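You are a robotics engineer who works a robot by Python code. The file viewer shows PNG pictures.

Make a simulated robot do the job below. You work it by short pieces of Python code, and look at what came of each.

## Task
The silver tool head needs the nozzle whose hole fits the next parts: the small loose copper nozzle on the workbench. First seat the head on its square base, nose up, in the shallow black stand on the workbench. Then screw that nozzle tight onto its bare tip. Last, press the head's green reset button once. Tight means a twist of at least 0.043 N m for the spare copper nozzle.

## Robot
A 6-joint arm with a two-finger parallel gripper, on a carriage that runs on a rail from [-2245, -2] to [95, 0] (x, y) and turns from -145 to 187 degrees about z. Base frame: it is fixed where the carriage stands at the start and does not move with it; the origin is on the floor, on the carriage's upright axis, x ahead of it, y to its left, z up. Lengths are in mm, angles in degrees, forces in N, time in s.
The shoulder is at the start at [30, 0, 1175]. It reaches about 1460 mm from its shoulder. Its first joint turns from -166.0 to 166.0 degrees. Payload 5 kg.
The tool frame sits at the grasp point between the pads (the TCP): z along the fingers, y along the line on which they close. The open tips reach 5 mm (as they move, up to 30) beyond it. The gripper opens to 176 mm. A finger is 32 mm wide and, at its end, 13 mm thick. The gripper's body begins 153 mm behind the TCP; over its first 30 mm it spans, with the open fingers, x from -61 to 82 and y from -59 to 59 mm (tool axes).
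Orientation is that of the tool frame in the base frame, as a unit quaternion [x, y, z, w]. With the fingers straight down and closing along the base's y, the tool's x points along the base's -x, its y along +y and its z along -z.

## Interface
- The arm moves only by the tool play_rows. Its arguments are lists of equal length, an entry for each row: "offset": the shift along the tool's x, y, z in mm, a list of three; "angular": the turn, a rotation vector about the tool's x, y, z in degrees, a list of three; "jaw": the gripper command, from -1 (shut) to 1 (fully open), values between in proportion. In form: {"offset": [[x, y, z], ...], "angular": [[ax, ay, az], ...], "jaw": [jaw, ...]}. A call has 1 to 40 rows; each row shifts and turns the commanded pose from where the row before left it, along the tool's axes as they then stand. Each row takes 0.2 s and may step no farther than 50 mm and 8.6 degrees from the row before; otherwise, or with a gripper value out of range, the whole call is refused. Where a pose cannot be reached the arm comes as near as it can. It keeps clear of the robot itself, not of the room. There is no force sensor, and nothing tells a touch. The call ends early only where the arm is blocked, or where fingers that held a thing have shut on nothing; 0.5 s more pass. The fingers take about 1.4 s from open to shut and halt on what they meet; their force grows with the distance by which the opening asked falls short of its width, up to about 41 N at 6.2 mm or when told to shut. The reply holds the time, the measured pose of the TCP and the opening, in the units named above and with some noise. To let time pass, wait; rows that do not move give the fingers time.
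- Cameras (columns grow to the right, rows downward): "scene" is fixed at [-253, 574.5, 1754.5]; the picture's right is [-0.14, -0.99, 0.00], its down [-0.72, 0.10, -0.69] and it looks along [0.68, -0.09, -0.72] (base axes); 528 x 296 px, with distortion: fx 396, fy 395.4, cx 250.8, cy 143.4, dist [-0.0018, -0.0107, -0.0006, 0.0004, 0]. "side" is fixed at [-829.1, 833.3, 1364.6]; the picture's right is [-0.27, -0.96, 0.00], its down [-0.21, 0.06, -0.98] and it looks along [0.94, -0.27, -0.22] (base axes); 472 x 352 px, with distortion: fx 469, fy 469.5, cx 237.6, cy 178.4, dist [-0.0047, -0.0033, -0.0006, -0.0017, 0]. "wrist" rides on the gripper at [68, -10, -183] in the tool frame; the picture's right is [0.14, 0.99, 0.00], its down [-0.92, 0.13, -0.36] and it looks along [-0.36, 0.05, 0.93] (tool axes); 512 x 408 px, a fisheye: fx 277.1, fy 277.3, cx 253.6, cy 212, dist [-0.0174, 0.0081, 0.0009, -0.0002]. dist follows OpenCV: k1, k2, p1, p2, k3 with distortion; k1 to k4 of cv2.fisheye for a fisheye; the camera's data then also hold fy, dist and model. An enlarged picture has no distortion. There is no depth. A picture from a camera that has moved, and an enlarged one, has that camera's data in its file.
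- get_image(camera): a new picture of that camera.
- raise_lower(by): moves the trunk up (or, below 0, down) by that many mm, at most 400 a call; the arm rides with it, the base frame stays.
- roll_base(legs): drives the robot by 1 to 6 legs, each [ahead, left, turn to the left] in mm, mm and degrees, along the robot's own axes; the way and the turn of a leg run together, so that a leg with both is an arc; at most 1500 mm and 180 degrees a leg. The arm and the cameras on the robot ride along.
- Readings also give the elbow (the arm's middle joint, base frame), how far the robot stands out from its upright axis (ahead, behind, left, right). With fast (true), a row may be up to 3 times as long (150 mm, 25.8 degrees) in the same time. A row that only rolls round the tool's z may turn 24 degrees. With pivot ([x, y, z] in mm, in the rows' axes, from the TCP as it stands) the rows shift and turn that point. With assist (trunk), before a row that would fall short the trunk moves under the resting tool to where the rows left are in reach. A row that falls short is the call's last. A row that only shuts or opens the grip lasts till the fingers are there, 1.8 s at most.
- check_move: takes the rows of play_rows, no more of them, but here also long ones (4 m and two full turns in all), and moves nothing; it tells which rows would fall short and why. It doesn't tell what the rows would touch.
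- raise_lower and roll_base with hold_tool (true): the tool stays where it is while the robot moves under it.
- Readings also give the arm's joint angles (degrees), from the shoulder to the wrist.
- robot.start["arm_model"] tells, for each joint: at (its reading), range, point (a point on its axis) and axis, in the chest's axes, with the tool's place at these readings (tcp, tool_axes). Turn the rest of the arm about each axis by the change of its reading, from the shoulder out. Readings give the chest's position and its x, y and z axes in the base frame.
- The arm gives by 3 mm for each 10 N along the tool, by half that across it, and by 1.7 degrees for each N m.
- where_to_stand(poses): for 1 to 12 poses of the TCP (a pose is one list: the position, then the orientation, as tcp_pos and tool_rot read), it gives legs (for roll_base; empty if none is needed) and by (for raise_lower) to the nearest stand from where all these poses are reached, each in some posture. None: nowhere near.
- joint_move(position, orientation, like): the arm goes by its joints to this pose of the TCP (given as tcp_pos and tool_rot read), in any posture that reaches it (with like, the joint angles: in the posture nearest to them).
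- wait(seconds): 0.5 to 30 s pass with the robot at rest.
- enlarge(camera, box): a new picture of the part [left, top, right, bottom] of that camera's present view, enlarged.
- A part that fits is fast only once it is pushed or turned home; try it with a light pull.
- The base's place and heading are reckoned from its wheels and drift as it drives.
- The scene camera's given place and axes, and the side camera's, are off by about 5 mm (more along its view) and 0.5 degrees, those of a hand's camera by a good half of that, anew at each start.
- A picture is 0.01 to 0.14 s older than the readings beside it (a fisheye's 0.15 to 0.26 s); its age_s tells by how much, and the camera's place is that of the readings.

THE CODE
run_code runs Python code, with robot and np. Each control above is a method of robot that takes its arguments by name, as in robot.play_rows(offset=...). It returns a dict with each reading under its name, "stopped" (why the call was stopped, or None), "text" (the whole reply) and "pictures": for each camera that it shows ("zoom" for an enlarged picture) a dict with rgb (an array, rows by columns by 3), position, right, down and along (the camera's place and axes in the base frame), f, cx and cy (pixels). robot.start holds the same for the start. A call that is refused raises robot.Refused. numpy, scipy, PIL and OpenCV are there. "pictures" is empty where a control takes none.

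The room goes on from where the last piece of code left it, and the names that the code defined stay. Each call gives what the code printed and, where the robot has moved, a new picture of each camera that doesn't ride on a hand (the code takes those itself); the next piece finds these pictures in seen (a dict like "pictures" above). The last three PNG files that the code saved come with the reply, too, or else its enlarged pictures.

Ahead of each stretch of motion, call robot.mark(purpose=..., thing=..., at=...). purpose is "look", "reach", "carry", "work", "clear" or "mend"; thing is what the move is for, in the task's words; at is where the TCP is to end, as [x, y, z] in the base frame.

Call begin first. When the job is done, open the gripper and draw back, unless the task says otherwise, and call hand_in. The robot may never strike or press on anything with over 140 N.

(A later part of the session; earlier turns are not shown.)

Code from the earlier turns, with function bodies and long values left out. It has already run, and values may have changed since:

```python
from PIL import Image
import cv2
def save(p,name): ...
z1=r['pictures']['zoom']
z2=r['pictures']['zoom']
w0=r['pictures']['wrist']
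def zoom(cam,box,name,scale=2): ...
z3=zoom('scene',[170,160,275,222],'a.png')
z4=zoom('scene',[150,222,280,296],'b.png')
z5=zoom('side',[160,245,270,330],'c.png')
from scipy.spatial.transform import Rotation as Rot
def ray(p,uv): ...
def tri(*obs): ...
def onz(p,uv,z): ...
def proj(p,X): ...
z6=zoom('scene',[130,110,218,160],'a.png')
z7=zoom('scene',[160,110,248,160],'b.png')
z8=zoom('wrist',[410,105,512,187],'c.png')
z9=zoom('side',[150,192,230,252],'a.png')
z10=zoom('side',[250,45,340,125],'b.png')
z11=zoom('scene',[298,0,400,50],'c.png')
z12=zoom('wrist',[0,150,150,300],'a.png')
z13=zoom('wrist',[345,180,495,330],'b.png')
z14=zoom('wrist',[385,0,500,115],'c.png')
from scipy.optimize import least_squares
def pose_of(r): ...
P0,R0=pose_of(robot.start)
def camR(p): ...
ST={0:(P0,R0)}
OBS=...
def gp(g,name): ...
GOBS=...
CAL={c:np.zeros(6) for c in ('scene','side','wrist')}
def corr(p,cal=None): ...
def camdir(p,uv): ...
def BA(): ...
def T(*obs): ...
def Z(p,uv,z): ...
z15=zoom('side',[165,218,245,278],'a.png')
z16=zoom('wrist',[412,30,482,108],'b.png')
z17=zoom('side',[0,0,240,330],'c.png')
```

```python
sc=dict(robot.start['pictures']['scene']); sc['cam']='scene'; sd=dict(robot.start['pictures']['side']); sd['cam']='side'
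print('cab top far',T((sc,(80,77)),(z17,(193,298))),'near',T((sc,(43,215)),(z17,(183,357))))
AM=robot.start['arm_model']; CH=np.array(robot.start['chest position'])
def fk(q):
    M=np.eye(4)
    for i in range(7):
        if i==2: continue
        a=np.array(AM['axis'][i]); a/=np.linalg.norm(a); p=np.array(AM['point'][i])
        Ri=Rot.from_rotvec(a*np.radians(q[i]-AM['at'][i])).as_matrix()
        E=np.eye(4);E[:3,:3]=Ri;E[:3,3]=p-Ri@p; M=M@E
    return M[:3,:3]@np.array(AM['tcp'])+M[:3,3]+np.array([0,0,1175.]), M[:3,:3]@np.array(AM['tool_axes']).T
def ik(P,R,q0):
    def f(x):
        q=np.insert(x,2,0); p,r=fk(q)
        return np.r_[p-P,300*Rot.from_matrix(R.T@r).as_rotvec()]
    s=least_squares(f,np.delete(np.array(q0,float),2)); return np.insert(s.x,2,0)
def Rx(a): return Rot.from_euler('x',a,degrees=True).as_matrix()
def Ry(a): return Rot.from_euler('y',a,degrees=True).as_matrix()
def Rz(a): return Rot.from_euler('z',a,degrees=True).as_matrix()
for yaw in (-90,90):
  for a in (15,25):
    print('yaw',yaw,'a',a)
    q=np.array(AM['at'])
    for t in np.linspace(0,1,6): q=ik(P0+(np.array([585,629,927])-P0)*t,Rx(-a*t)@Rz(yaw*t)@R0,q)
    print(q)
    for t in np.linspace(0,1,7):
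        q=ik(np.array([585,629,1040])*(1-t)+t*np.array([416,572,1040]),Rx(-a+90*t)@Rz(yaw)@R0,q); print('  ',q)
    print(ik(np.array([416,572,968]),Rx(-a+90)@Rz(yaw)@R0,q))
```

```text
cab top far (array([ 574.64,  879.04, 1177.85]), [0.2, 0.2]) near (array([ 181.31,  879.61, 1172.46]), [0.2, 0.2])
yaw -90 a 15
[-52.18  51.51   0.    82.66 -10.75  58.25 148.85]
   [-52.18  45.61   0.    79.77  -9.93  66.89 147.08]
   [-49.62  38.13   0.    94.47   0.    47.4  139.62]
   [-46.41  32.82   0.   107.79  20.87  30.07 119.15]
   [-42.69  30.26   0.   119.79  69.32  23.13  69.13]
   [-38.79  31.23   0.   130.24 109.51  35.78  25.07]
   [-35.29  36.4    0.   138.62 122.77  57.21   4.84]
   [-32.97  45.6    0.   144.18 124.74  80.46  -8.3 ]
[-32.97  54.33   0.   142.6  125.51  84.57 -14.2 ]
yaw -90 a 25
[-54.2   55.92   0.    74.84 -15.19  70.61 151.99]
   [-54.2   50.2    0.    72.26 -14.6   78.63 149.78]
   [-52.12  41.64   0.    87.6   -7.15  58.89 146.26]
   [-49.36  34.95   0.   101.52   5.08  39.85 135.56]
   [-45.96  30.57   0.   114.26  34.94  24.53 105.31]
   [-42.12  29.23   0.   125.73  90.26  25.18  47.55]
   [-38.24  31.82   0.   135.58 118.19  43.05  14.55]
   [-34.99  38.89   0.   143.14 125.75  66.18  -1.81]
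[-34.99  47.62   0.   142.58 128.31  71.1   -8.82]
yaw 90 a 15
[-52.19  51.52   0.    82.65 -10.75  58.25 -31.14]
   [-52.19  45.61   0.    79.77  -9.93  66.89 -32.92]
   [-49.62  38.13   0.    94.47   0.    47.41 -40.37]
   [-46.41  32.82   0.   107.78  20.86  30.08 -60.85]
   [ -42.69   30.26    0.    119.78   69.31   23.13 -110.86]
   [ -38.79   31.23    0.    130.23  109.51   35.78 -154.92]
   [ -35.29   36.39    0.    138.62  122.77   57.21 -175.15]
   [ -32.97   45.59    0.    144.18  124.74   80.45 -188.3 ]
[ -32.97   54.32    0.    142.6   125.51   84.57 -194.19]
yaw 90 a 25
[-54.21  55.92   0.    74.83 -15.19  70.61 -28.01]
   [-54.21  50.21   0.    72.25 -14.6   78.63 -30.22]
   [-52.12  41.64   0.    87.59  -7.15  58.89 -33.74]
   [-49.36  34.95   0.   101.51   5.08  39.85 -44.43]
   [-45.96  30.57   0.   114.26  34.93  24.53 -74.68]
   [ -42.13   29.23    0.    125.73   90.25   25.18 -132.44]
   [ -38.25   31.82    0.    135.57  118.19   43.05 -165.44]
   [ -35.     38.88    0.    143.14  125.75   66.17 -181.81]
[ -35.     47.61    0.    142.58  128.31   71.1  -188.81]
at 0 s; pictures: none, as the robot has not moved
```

```python
from scipy.spatial.transform import Slerp
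from scipy.interpolate import CubicSpline
class S: pass
S.P=np.array([672.3,197.0,1211.0]); S.R=R0.copy(); S.jaw=1.0; S.n=0
def J(w): return float(np.clip(w/88.-1,-1,1))
def ease(t): return 0.5-0.5*np.cos(np.pi*t)
def sm(t,a=0,b=1):
    u=np.clip((t-a)/(b-a),0,1); return u*u*(3-2*u)
def slerp(Ra,Rb,t): return Ra@Rot.from_rotvec(t*Rot.from_matrix(Ra.T@Rb).as_rotvec()).as_matrix()
def bez(pts,t):
    pts=[np.array(p,float) for p in pts]
    while len(pts)>1: pts=[a*(1-t)+b*t for a,b in zip(pts[:-1],pts[1:])]
    return pts[0]
def rows(poses):
    P,R=S.P,S.R; o=[];a=[];j=[]
    for p,r,jw in poses:
        o.append([round(float(v),3) for v in R.T@(p-P)]); a.append([round(float(v),3) for v in Rot.from_matrix(R.T@r).as_rotvec(degrees=True)]); j.append(round(float(jw),4)); P,R=p,r
    return dict(offset=o,angular=a,jaw=j)
def check(poses):
    rw=rows(poses); print('rows',len(poses),'max step',np.linalg.norm(rw['offset'],axis=1).max().round(1),np.linalg.norm(rw['angular'],axis=1).max().round(1))
    print(robot.check_move(**rw)['text'])
def note(r):
    S.last=r; S.n+=1; ST[S.n]=pose_of(r); P,R=ST[S.n]
    print('st',S.n,'t',r['time_s'],'stopped',r['stopped'],'pos',P,'err',P-S.P,'rot err',Rot.from_matrix(R@S.R.T).as_rotvec(degrees=True),'w',r['grip_width'],'q',r['joint angles'])
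def play(poses):
    r=robot.play_rows(**rows(poses)); S.P,S.R,S.jaw=poses[-1]; S.P=np.array(S.P,float); note(r)
    if r['stopped']: print(r['text'])
    return r
def line(P,R=None,n=5,jaw=None):
    R=S.R if R is None else R; jaw=S.jaw if jaw is None else jaw
    return [(S.P+(np.array(P,float)-S.P)*ease(t),slerp(S.R,R,ease(t)),jaw) for t in np.linspace(0,1,n+1)[1:]]
_zoom=zoom
def zoom(cam,box,name,scale=2):
    z=_zoom(cam,[int(round(b)) for b in box],name,scale); z['cam']=cam; z['st']=S.n; return z
def shot(cam,name=None,scale=2):
    z=robot.get_image(camera=cam)['pictures'][cam]; z['cam']=cam; z['st']=S.n
    if name:
        z['scale']=scale; im=Image.fromarray(z['rgb']); im.resize((im.width*scale,im.height*scale),Image.LANCZOS).save(name)
    return z
A=22
Rg=Rx(-A)@Rz(-90)@R0
Pg=np.array([585,629,921.])-6*Rg[:,2]
Ppre=Pg-110*Rg[:,2]
ctrl=[S.P,S.P+[-30,250,0],Ppre-130*Rg[:,2],Ppre]
path=[(bez(ctrl,ease(t)),slerp(S.R,Rg,ease(t)),J(130)) for t in np.linspace(0,1,23)[1:]]
print(Pg,Ppre); check(path)
```

```text
[585.   631.25 926.56] [ 585.    672.45 1028.55]
rows 22 max step 47.2 6.6
every row is in reach
at 0 s; pictures: scene, side
```

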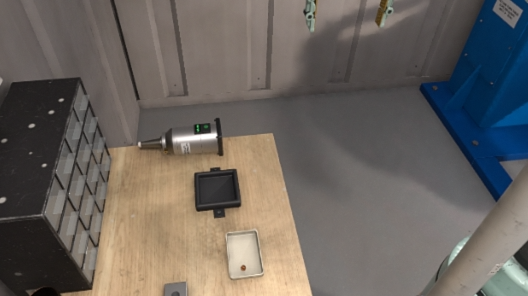

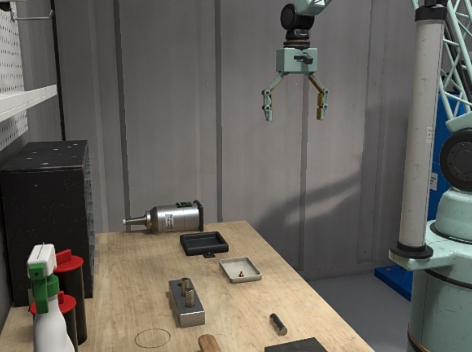

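```python
Ppre=Pg+[0,5,105]
ctrl=[S.P,S.P+[-30,230,0],Ppre+[0,0,130],Ppre]
path=[(bez(ctrl,ease(t)),slerp(S.R,Rg,ease(t)),J(130)) for t in np.linspace(0,1,22)[1:]]
robot.mark(purpose='reach',thing='silver tool head',at=Pg.tolist())
r=play(path); print(r['text'])
w1=shot('wrist','a.png')
for n,X in [('btn',[584.95,592.79,968.3]),('scrF',[489.44,577.89,889.54]),('scrN',[341.98,577.72,890.14]),('tip',[584.72,792.21,921.65]),('noz',[181.8,533.8,898.2])]: print(n,proj(corr(w1),X))
```

```text
st 1 t 4.7 stopped None pos [ 585.3  636.7 1032.1] err [0.3  0.45 0.54] rot err [ 0.24  0.06 -0.09] w 129.6 q [-53.8, 49.6, 0.0, 73.7, -13.0, 75.1, 149.3]
time_s: 4.7
tcp_pos: [585.3, 636.7, 1032.1]
tool_rot: [0.695, 0.694, -0.134, 0.133]
grip_width: 129.6
joint angles: [-53.8, 49.6, 0.0, 73.7, -13.0, 75.1, 149.3]
elbow: [339.3, 420.9, 1563.0]
joints allow a turn about the tool's z of: [20.0, -320.0]
trunk travel left (down, up): [-142.0, 208.0]
robot x, y, heading: [-2.3, -1.5, -0.1]
stands out: [681.0, 2475.0, 831.0, 247.0]
chest position: [0.3, 1.0, 1173.8]
chest axes: [[1.0, 0.0, 0.0001], [0.0, 1.0, 0.0], [-0.0001, 0.0, 1.0]]
btn [[503.19 394.65]]
scrF [[358.68 313.9 ]]
scrN [[166.24 297.92]]
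tip [[570.1  -33.13]]
noz [[ 35.99 339.33]]
at 5 s; pictures: scene, side, a.png
```

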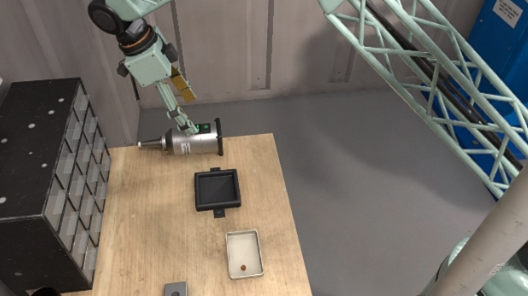

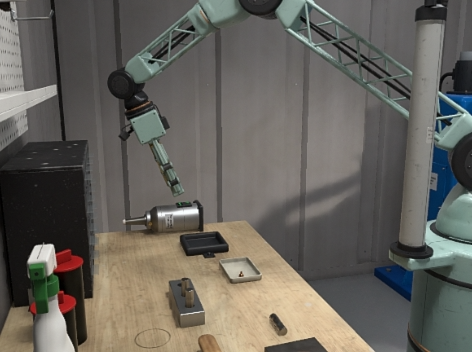

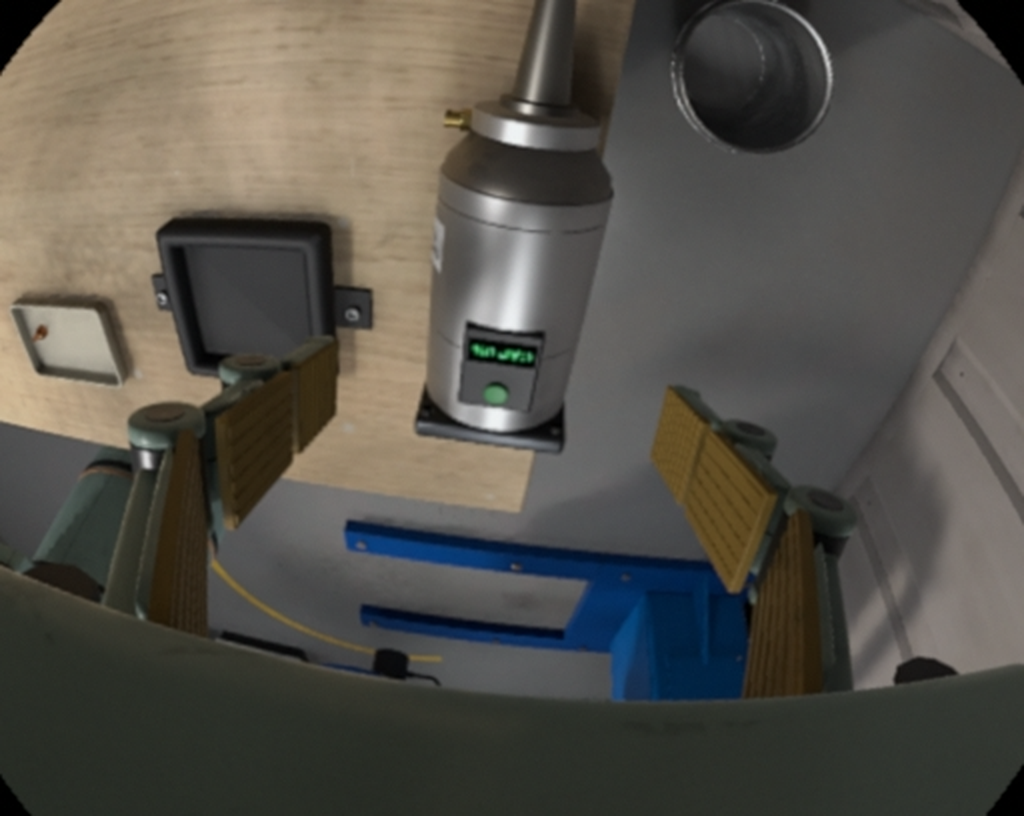

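```python
P,R=ST[1]; print(R.T@(w1['position']-P), (R.T@camR(w1)).round(4).tolist()); print(fk(r['joint angles'])[0])
y1=zoom('wrist',[200,140,296,236],'a.png')
y2=zoom('wrist',[70,90,195,215],'b.png')
y3=zoom('wrist',[0,135,70,205],'c.png')
```

```text
[  67.87  -10.88 -182.99] [[0.1386, -0.9228, -0.3595], [0.9903, 0.1293, 0.05], [0.0003, -0.3629, 0.9318]]
[ 585.19  636.09 1032.09]
at 5 s; pictures: a.png, b.png, c.png
```

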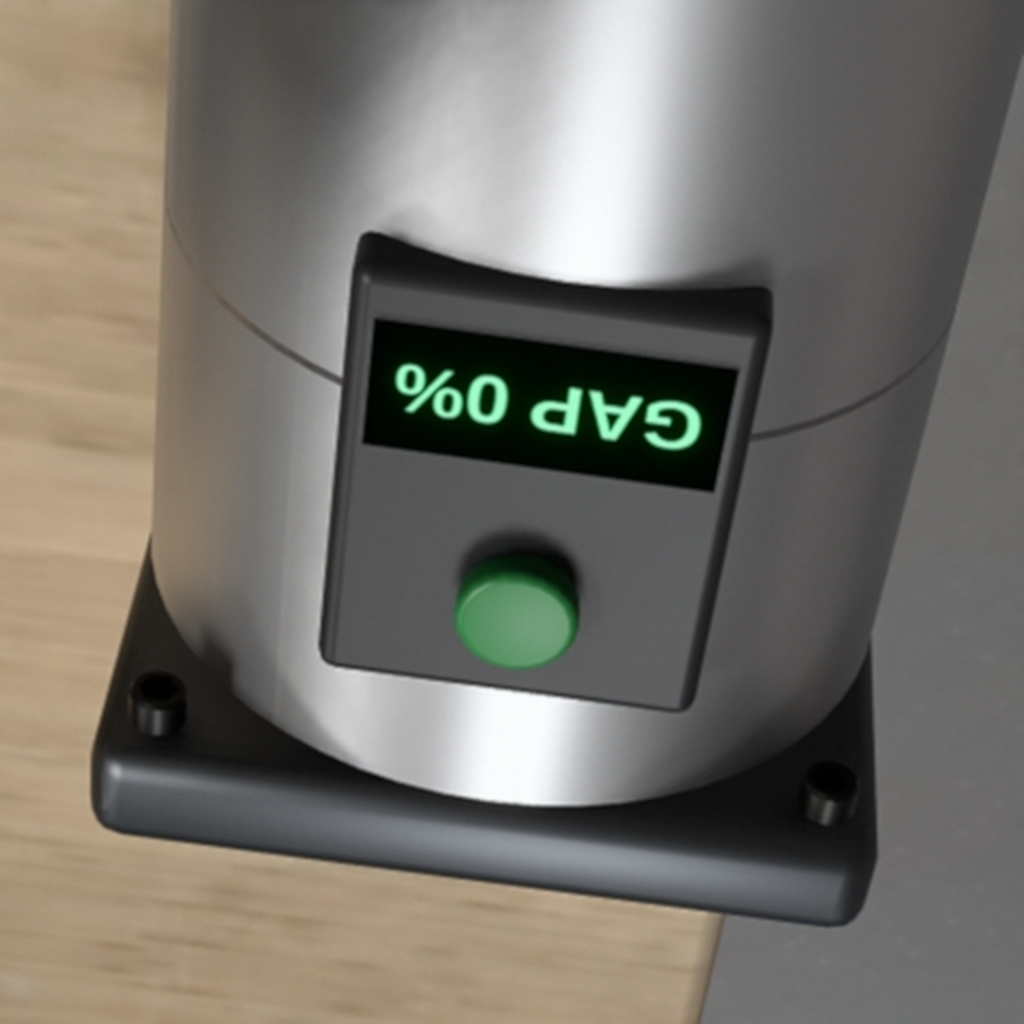

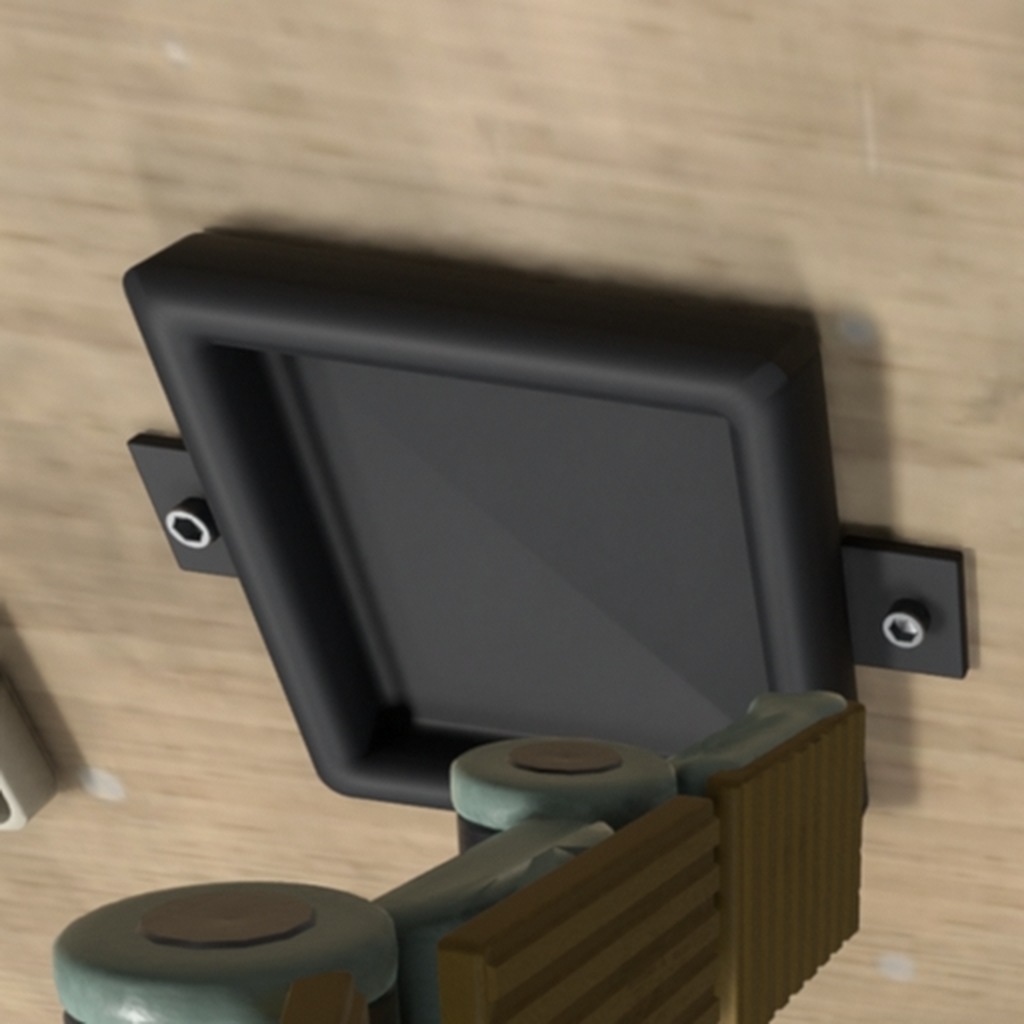

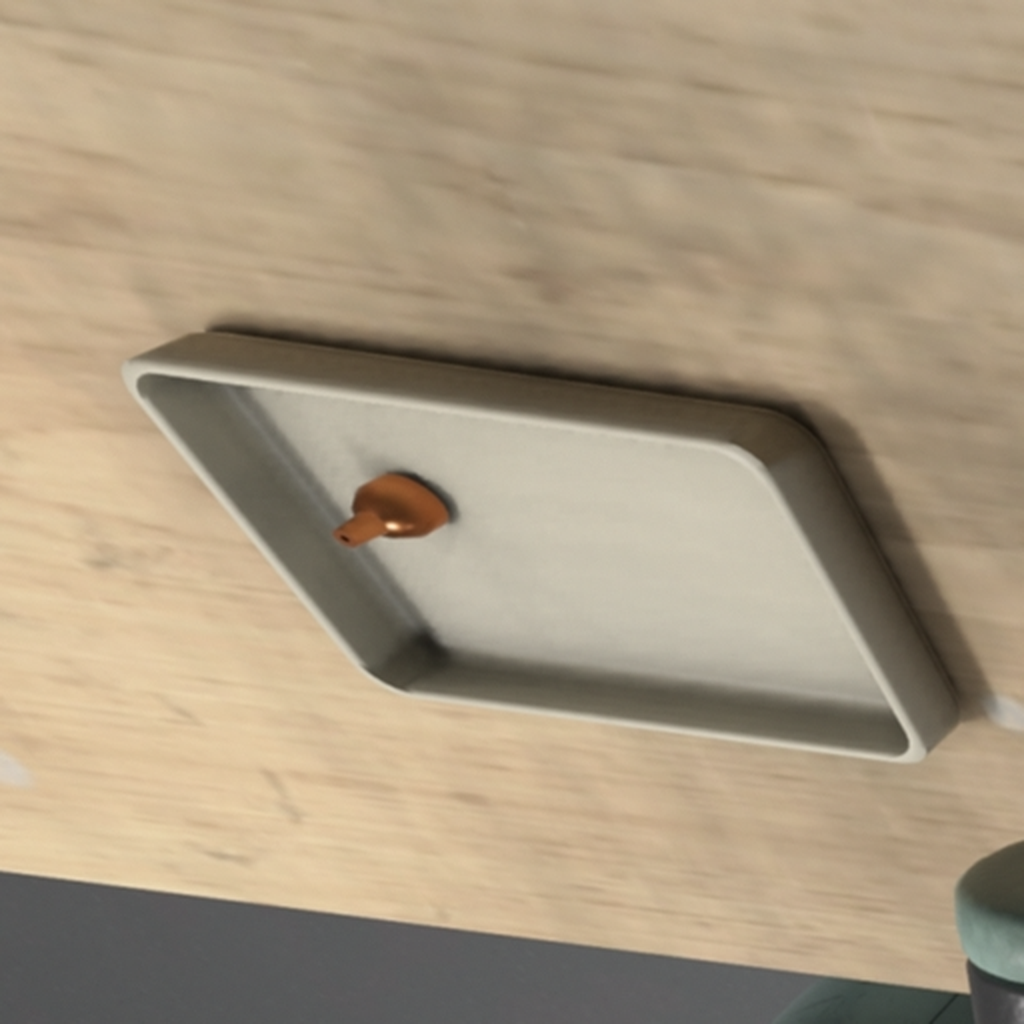

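```python
y4=zoom('scene',[125,70,235,140],'a.png')
y5=zoom('side',[128,138,210,200],'b.png')
y6=zoom('wrist',[205,10,325,130],'c.png')
```

```text
at 5 s; pictures: a.png, b.png, c.png
```

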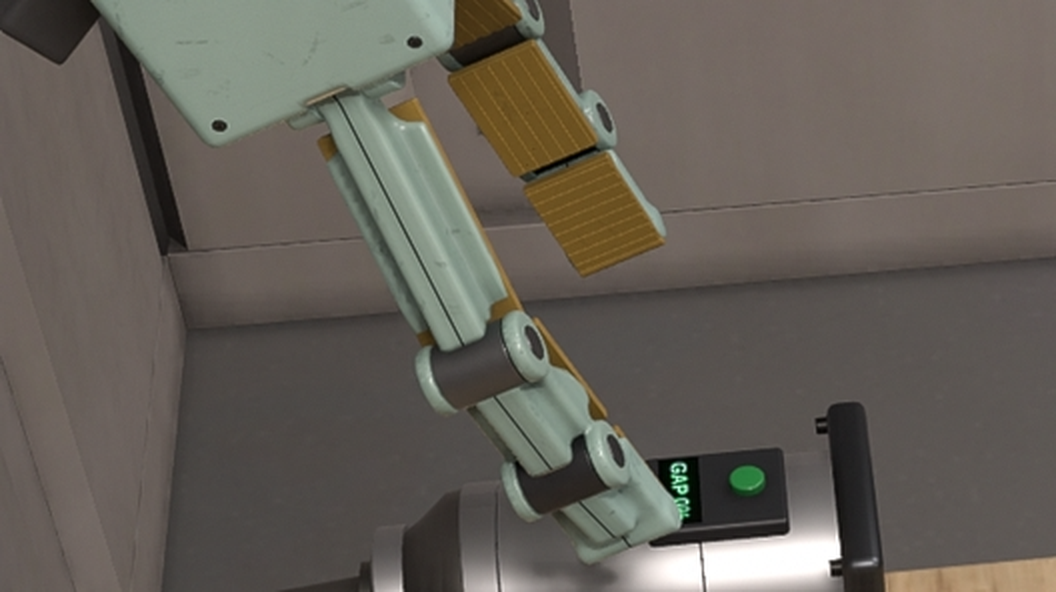

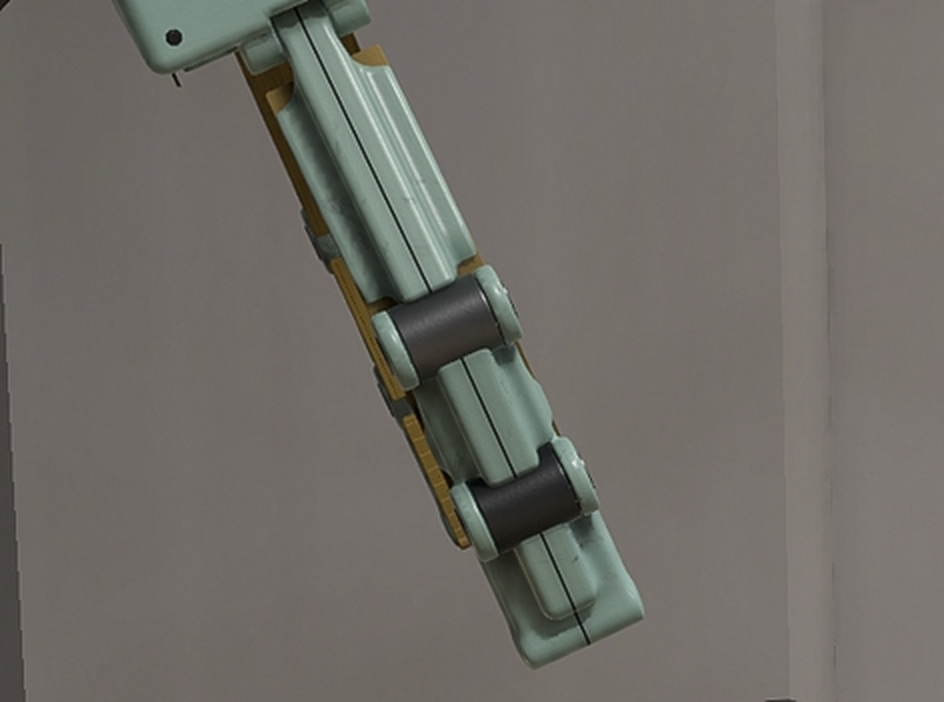

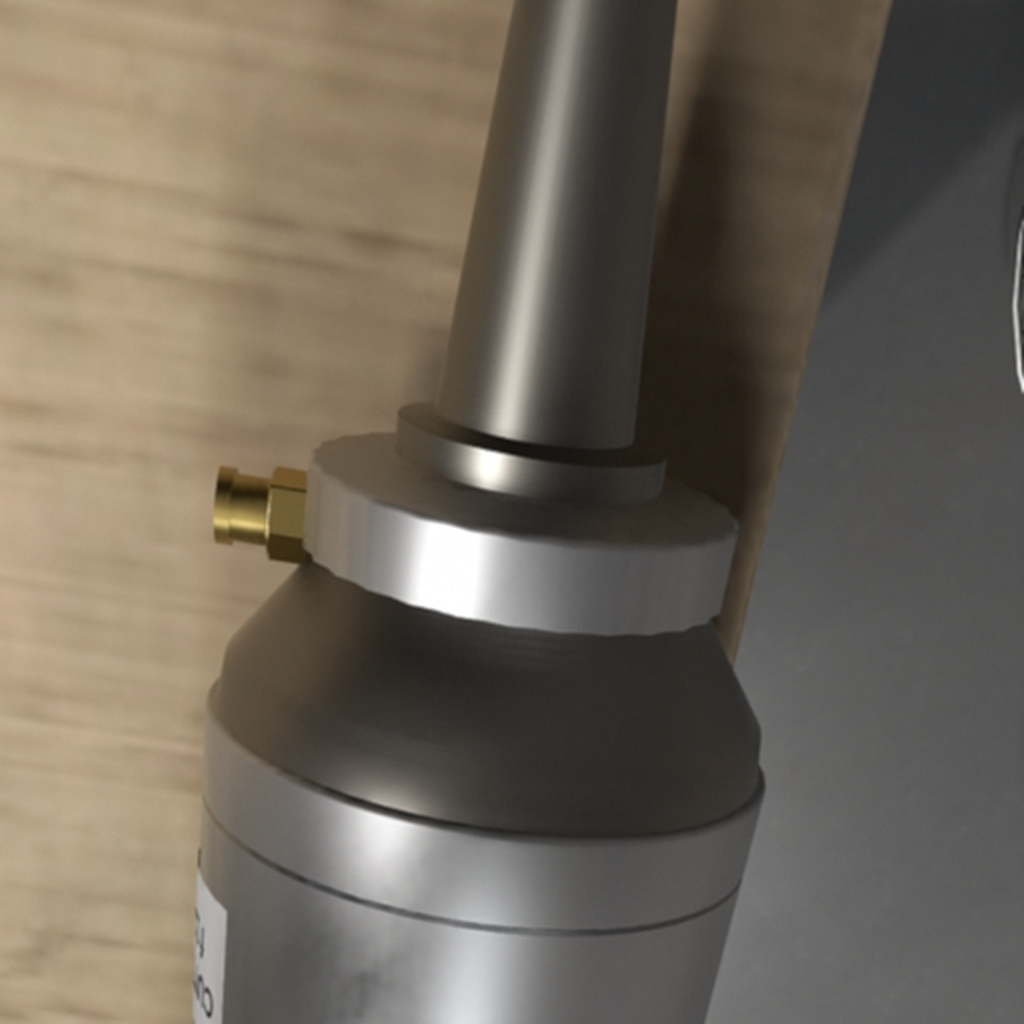

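```python
MP=np.array([68,-10,-183.]); MR=camR({'right':[0.138,0.9904,0],'down':[-0.9231,0.1288,-0.3623],'along':[-0.3588,0.05,0.932]})
FS={}  # fused state poses
def fuse(st,r,wp,cmd=None):
    P,R=pose_of(r); Ps=[P];Rs=[R]
    Rc=camR(wp)@MR.T; Ps.append(wp['position']-Rc@MP); Rs.append(Rc)
    p,q=fk(r['joint angles']); p=p+[0,0,-r['trunk travel left (down, up)'][0]-142]; Ps.append(p);Rs.append(q)
    if cmd is not None: Ps.append(cmd[0]);Rs.append(cmd[1])
    Rm=Rot.from_matrix(np.array(Rs)).mean().as_matrix(); Pm=np.mean(Ps,0)
    print('fuse',Pm,[p-Pm for p in Ps],[Rot.from_matrix(x@Rm.T).as_rotvec(degrees=True) for x in Rs])
    FS[st]=(Pm,Rm); TS[st]=(Pm,Rm)
TS={}
fuse(0,robot.start,w0); fuse(1,S.last,w1,(S.P,S.R))
def rv(v): return cv2.Rodrigues(np.radians(np.array(v,float)))[0]
def campose(p,cal,ts):
    c=cal[p['cam']]
    if p['cam']=='wrist':
        P,R=ts[p['st']]; o=P+R@MP; R=R@MR
    else:
        if '_R' not in p: p['_R']=camR(p)
        o=np.array(p['position']); R=p['_R']
    return o+R@c[:3],R@rv(c[3:])
def corr(p):
    q=dict(p); o,R=campose(p,CAL,TS); q['position']=o; q['right'],q['down'],q['along']=R.T; return q
OBS['btn'].append((y1,(517,622))); OBS['scrN'].append((y2,(189,529))); OBS['scrF'].append((y2,(903,629)))
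OBS['spot2'].append((y2,(176,52))); OBS['spot'].append((y2,(897,966))); OBS['noz'].append((y3,(346,538)))
OBS['tr1'].append((y3,(748,457))); OBS['tr2'].append((y3,(915,756))); OBS['tr3'].append((y3,(385,686))); OBS['tr4'].append((y3,(131,372)))
OBS['bolt1']=[(z7,(647,122)),(z9,(507,118)),(y1,(831,779))]
OBS['bolt2']=[(z7,(668,321)),(z9,(556,188)),(y1,(158,690))]
GOBS+=[('t++',y4,(583,276)),('t+-',y4,(665,242)),('t-+',y2,(865,703)),('t--',y2,(859,931)),('d-',y2,(565,756)),('m-',y2,(228,918)),('d-b',y4,(613,451)),('m-b',y4,(533,342)),('d+b',y4,(604,118)),('t++',w1,(669,388)),('t+-',w1,(651,460)),('d+',w1,(750,430)),('m+',w1,(822,499))]
def gp(g,name,h,dz):
    xc,yd,zd,ym,zm,xp=g; s=1 if name[1]=='+' else -1
    if name[0]=='t': return np.array([xp*(1 if name[2]=='+' else -1),s*h,dz])
    x=-xc if name.endswith('b') else xc
    return np.array([x,s*(h+yd),dz+zd]) if name[0]=='d' else np.array([x,s*(h+ym),dz+zm])
GW={0:(88,5,1.),1:(64.8,20,10)}
WP={}
def BA(show=True):
    names=list(OBS); sts=list(FS); gs=list(GW)
    X0=np.concatenate([CAL['scene'],CAL['side'],CAL['wrist'],[17.4,17.4,-45,18.6,-95,15.7],np.zeros(6*len(sts))]+[GW[k][:2] for k in gs]+[T(*OBS[n])[0] for n in names])
    ob=[(i,p,camdir(p,uv)) for i,n in enumerate(names) for p,uv in OBS[n]]
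    gob=[(n,p,camdir(p,uv)) for n,p,uv in GOBS]
    i1=24+6*len(sts); i2=i1+2*len(gs)
    def unpack(x):
        cal={'scene':x[:6],'side':x[6:12],'wrist':x[12:18]}; d=x[24:i1].reshape(-1,6)
        ts={k:(FS[k][0]+d[i,:3],rv(d[i,3:])@FS[k][1]) for i,k in enumerate(sts)}
        return cal,x[18:24],d,ts,dict(zip(gs,x[i1:i2].reshape(-1,2))),x[i2:].reshape(-1,3)
    def res(x):
        cal,g,d,ts,gw,X=unpack(x); cache={}
        out=[]
        def one(p,dd,W,k=1):
            key=(p['cam'],p['st'] if p['cam']=='wrist' else 0)
            if key not in cache: cache[key]=campose(p,cal,ts)
            o,R=cache[key]; v=R.T@(W-o); n=np.linalg.norm(v)
            return (v-dd*n)/np.hypot(0.25,n*(0.0008 if p['cam']=='wrist' else 0.0003))/k
        for i,p,dd in ob: out.append(one(p,dd,X[i]))
        for n,p,dd in gob:
            P,R=ts[p['st']]; out.append(one(p,dd,P+R@gp(g,n,*gw[p['st']]),1.6 if n[0]=='t' else 1.1))
        out+=[cal['scene']/[3,3,5,.3,.3,.3],cal['side']/[3,3,5,.3,.3,.3],cal['wrist']/[2,2,3,.2,.2,.2],(d/[.5,.5,.5,.07,.07,.07]).ravel()]
        for k in gs: out.append([(gw[k][0]-GW[k][0])/0.8,(gw[k][1]-GW[k][1])/GW[k][2]])
        return np.concatenate(out)
    s=least_squares(res,X0,loss='soft_l1',f_scale=2)
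    sd=np.sqrt(np.diag(np.linalg.inv(s.jac.T@s.jac))); cal,g,d,ts,gw,X=unpack(s.x)
    CAL.update(cal); TS.update(ts); WP.update(dict(zip(names,X))); S.g=g; S.gw=gw
    print('cost',s.cost,len(s.fun))
    for i,c in enumerate(cal): print(c,cal[c],sd[6*i:6*i+6])
    print('g',g,gw); print(d)
    lab=[(names[i],p['cam'],p['st']) for i,p,_ in ob]+[(n,p['cam'],p['st']) for n,p,_ in gob]
    e=np.linalg.norm(s.fun[:3*len(lab)].reshape(-1,3),axis=1); print([(lab[i],round(e[i],1)) for i in np.argsort(-e)[:5]])
    if show:
        for i,n in enumerate(names): print(n,X[i],sd[i2+3*i:i2+3*i+3])
BA()
print('tip',T((z6,(104,405)),(z2,(34,163))))
```

```text
fuse [ 671.74  197.37 1210.68] [array([ 1.06, -0.97,  0.72]), array([-0.45,  1.07, -0.53]), array([-0.61, -0.1 , -0.19])] [array([ 0.01, -0.04,  0.01]), array([ 0.  , -0.01, -0.02]), array([-0.02,  0.05,  0.01])]
fuse [ 584.98  636.38 1032.  ] [array([0.32, 0.32, 0.1 ]), array([-0.56,  0.1 ,  0.24]), array([ 0.21, -0.29,  0.09]), array([ 0.02, -0.13, -0.43])] [array([ 0.09, -0.01, -0.02]), array([0.05, 0.02, 0.  ]), array([ 0.01,  0.06, -0.05]), array([-0.15, -0.07,  0.07])]
cost 46.28781963681487 298
scene [ 0.25 -1.37  5.5   0.32 -0.17 -0.28] [1.59 2.08 1.91 0.11 0.08 0.06]
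side [ 2.53  0.48 -1.33 -0.02 -0.02  0.1 ] [1.87 1.96 2.46 0.08 0.07 0.08]
wrist [ 4.07  0.59 -0.67  0.25 -0.11 -0.26] [0.3  0.48 1.   0.09 0.07 0.05]
g [ 17.19  17.28 -44.74  18.35 -94.55  15.83] {0: array([88.61,  4.97]), 1: array([65.14, 20.86])}
[[-0.    0.01 -0.07  0.01 -0.   -0.01]
 [-0.02  0.07  0.09 -0.03  0.01 -0.04]]
[(('tr4', 'wrist', 0), np.float64(3.1)), (('tr2', 'wrist', 0), np.float64(2.8)), (('tr3', 'wrist', 0), np.float64(2.7)), (('m+', 'wrist', 1), np.float64(2.7)), (('blk1', 'wrist', 0), np.float64(2.2))]
noz [181.24 533.87 897.89] [0.88 0.73 0.99]
scrN [341.14 577.94 889.84] [0.71 0.66 0.98]
scrF [488.58 578.06 889.25] [0.57 0.62 1.02]
btn [584.42 593.14 967.59] [0.52 0.59 1.  ]
spot [476.39 466.35 878.6 ] [0.57 0.58 1.01]
spot2 [365.19 667.79 878.72] [0.72 0.71 1.01]
brass [544.17 713.76 919.89] [1.27 0.75 1.33]
blk1 [154.09 663.55 908.38] [0.96 0.82 1.07]
blk2 [154.2  711.78 908.05] [0.97 0.84 1.09]
tr1 [272.43 564.54 894.29] [0.78 0.69 0.98]
tr2 [271.86 490.78 894.23] [0.78 0.68 0.98]
tr3 [157.88 491.15 894.16] [0.91 0.74 1.  ]
tr4 [157.85 565.02 893.68] [0.92 0.77 1.01]
bolt1 [619.92 567.99 956.15] [0.57 0.62 1.05]
bolt2 [549.04 567.8  956.07] [0.55 0.61 1.  ]
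tip (array([583.73, 792.51, 921.06]), [0.9, 0.9])
at 5 s; pictures: none, as the robot has not moved
```

```python
Pg=np.array([584.5,629,920.5])-6*Rg[:,2]
robot.mark(purpose='reach',thing='silver tool head',at=Pg.tolist())
path=line(Pg,n=7,jaw=J(104))+[(Pg,Rg,-1)]
r=play(path)
w2=shot('wrist','a.png'); fuse(S.n,r,w2)
x1=zoom('scene',[130,95,240,165],'b.png')
x2=zoom('side',[118,180,218,255],'c.png')
```

```text
st 2 t 7.6 stopped None pos [584.9 630.4 927.7] err [ 0.4  -0.85  1.64] rot err [-0.02  0.32 -0.06] w 82.0 q [-53.6, 54.6, 0.0, 77.0, -13.8, 67.1, 151.2]
fuse [585.21 630.47 927.02] [array([-0.31, -0.07,  0.68]), array([ 0.32,  0.73, -0.88]), array([-0.02, -0.66,  0.21])] [array([-0.01,  0.11,  0.01]), array([-0.03, -0.02,  0.04]), array([ 0.03, -0.09, -0.06])]
at 8 s; pictures: scene, side, a.png, b.png, c.png
```

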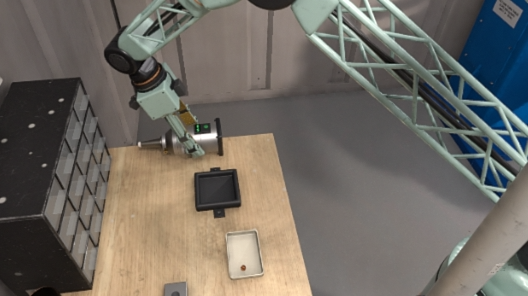

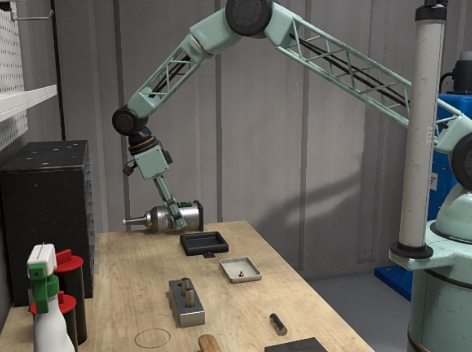

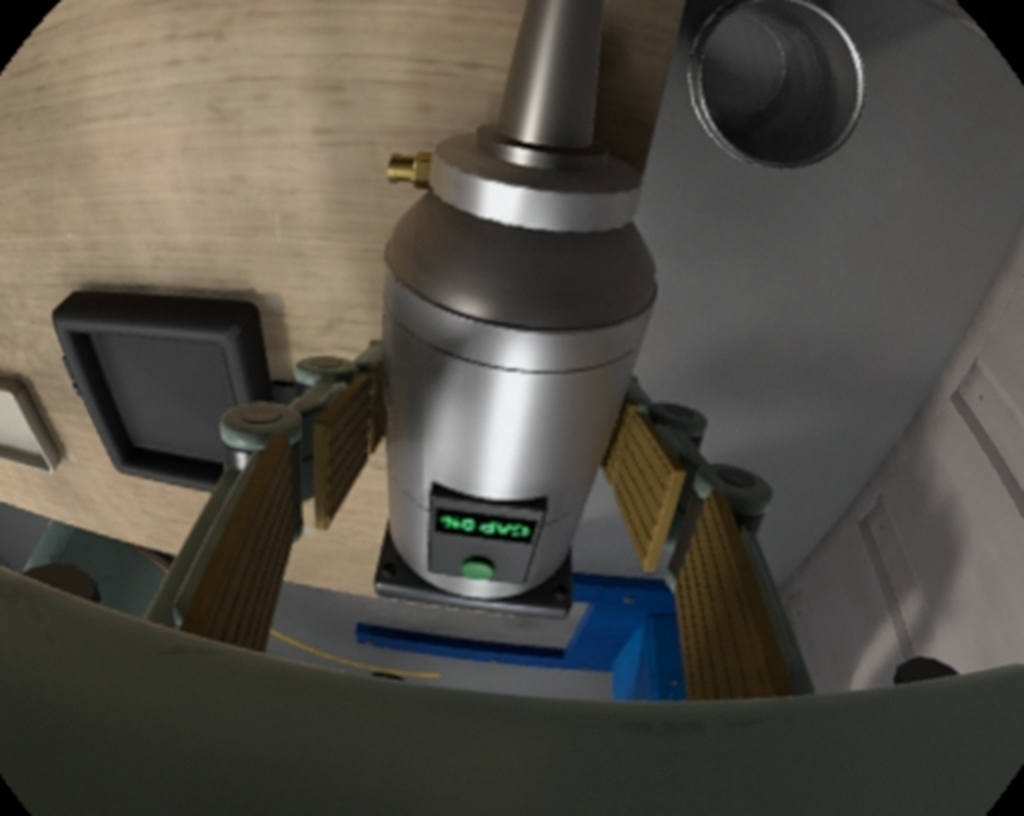

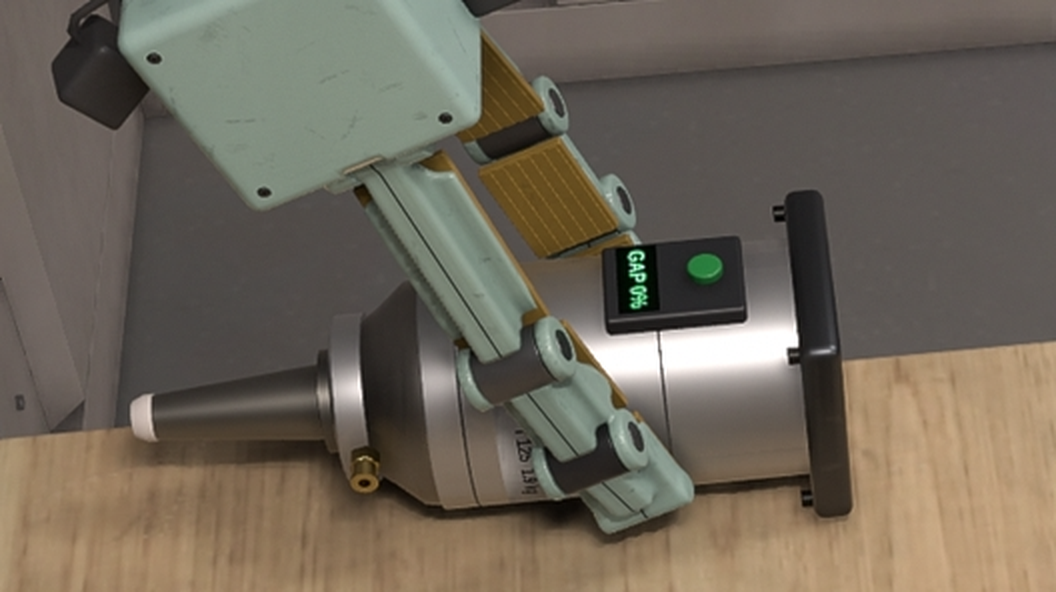

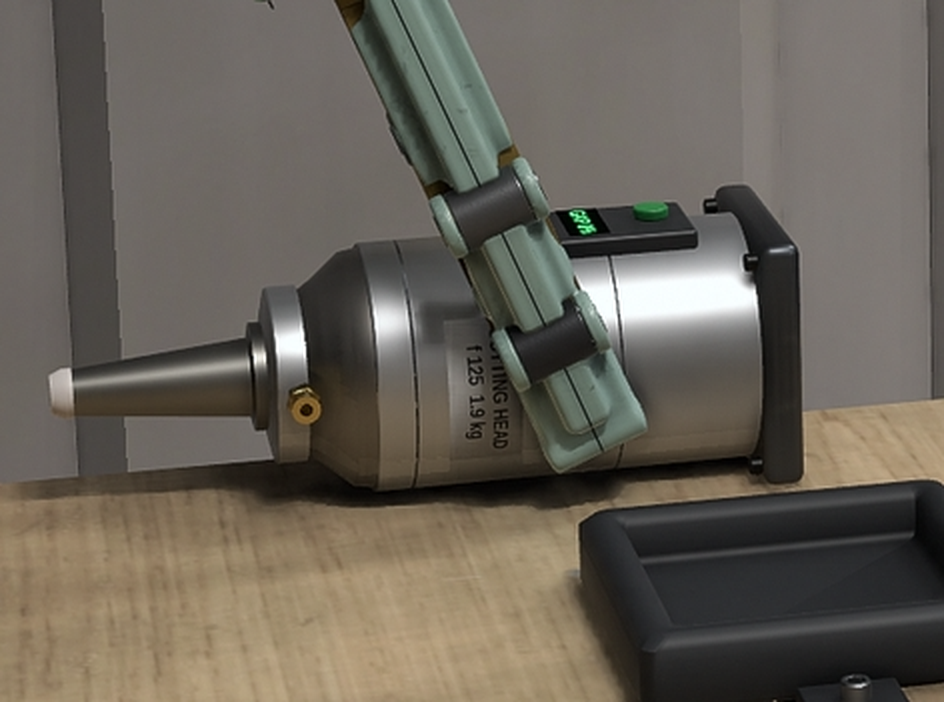

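```python
Rp=Rx(90)@Rg
C=np.array([414.9,578.0,0])
Ph=C+[0,0,1003]-6*Rp[:,2]
robot.mark(purpose='carry',thing='silver tool head',at=(Ph-[0,0,38]).tolist())
P1=Pg+[-3,0,35]
l1=line(P1,n=4)
ctrl=[P1,P1+[-10,-5,75],Ph+[15,0,70],Ph]
carry=[(bez(ctrl,ease(t)),slerp(Rg,Rp,sm(t,0.08,0.97)),-1) for t in np.linspace(0,1,23)[1:]]
check(l1+carry+[(Ph-[0,0,42],Rp,-1),(Ph-[0,0,42]+[0,-60,70],Rp,-1)])
cs=np.array([[x,551,z] for x in (542,627) for z in (878.6,963)]); cs=(cs-Pg)@Rg
print([(round(float((cs@r.T+p)[:,0].min())),round(float((cs@r.T+p)[:,2].min()))) for p,r,_ in carry])
r=play(l1)
w3=shot('wrist','a.png'); fuse(S.n,r,w3)
x3=zoom('side',[118,170,218,245],'c.png')
```

```text
rows 28 max step 92.2 6.9
would fall short: row 28 (row 28: joint 3 at its end (1 is at the shoulder); short by 11.0 mm and 0.0 degrees; the last pose is in reach with the trunk moved by 50.0 mm; with assist the robot looks for a place from which the rows are in reach)
[(539, 915), (538, 918), (537, 922), (534, 926), (530, 930), (523, 935), (514, 939), (503, 942), (489, 945), (474, 948), (458, 949), (441, 949), (426, 949), (412, 947), (400, 945), (390, 942), (383, 938), (378, 934), (375, 931), (373, 928), (373, 926), (372, 925)]
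st 3 t 8.8 stopped None pos [582.7 631.7 960.8] err [ 1.2   0.45 -0.26] rot err [-0.1   0.24 -0.05] w 82.0 q [-53.8, 52.7, 0.0, 76.4, -13.5, 69.7, 150.7]
fuse [582.42 631.79 961.32] [array([ 0.28, -0.09, -0.52]), array([-0.18,  0.59, -0.8 ]), array([-0.1 , -0.5 ,  1.32])] [array([0.02, 0.  , 0.05]), array([-0.04,  0.04, -0.02]), array([ 0.02, -0.05, -0.03])]
at 9 s; pictures: scene, side, a.png, c.png
```

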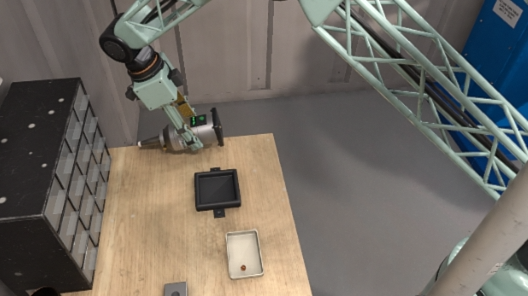

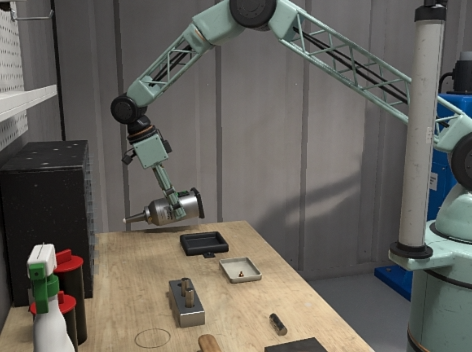

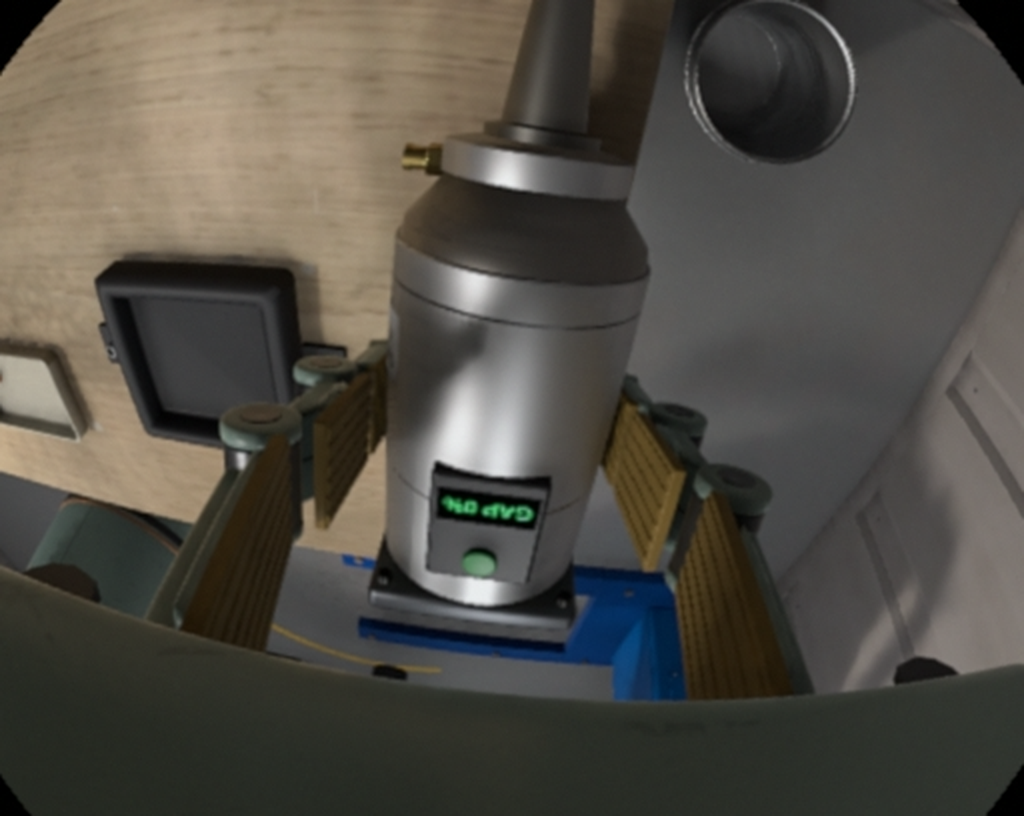

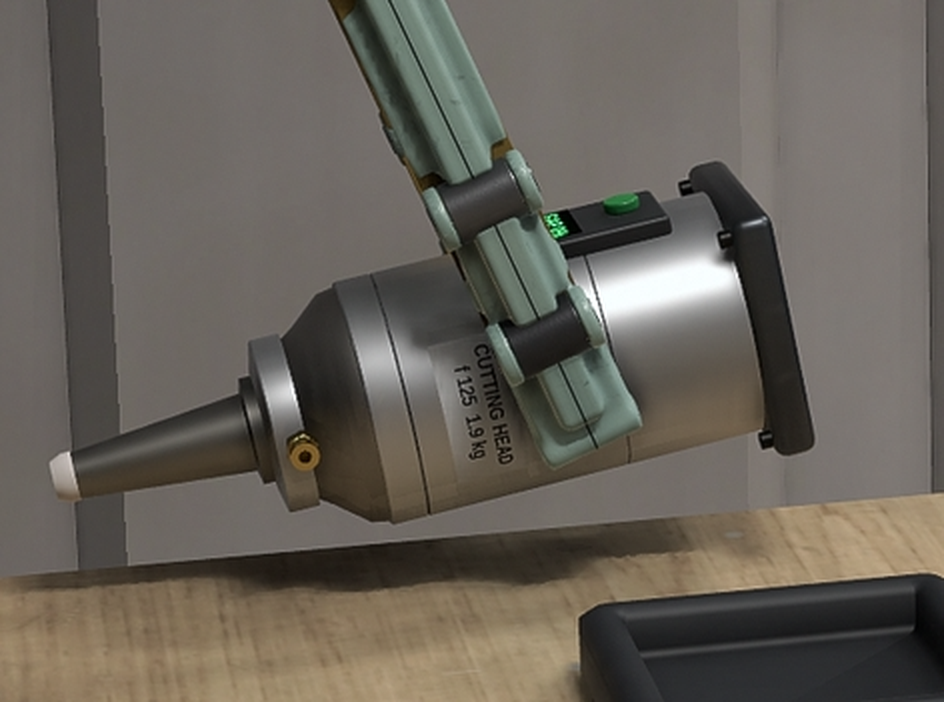

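```python
import time
x4=zoom('side',[118,170,218,245],'a.png')
time.sleep(2)
x5=zoom('side',[118,170,218,245],'b.png')
x6=zoom('scene',[130,95,240,165],'c.png')
def onx(p,uv,x):
    o,d=ray(corr(p),uv); return o+d*(x-o[0])/d[0]
def blob(z,f):
    m=f(z['rgb'].astype(float)).astype(np.uint8); n,l,st,c=cv2.connectedComponentsWithStats(m); i=1+np.argmax(st[1:,4]); return (c[i]+0.5)*z.get('scale',1)-0.5
for z in (x2,x3,x4,x5):
    def white(a):
        m=(a.min(2)>165)&(a[...,0]-a[...,2]<25); m[:,60:]=0; return m
    uv=blob(z,white); print(uv,onx(z,uv,582))
```

```text
[ 61.89 380.26] [582.   788.68 924.85]
[ 65.79 462.5 ] [582.   787.24 928.74]
[ 65.27 462.53] [582.   787.4  928.74]
[ 65.42 462.53] [582.   787.36 928.74]
at 9 s; pictures: a.png, b.png, c.png
```

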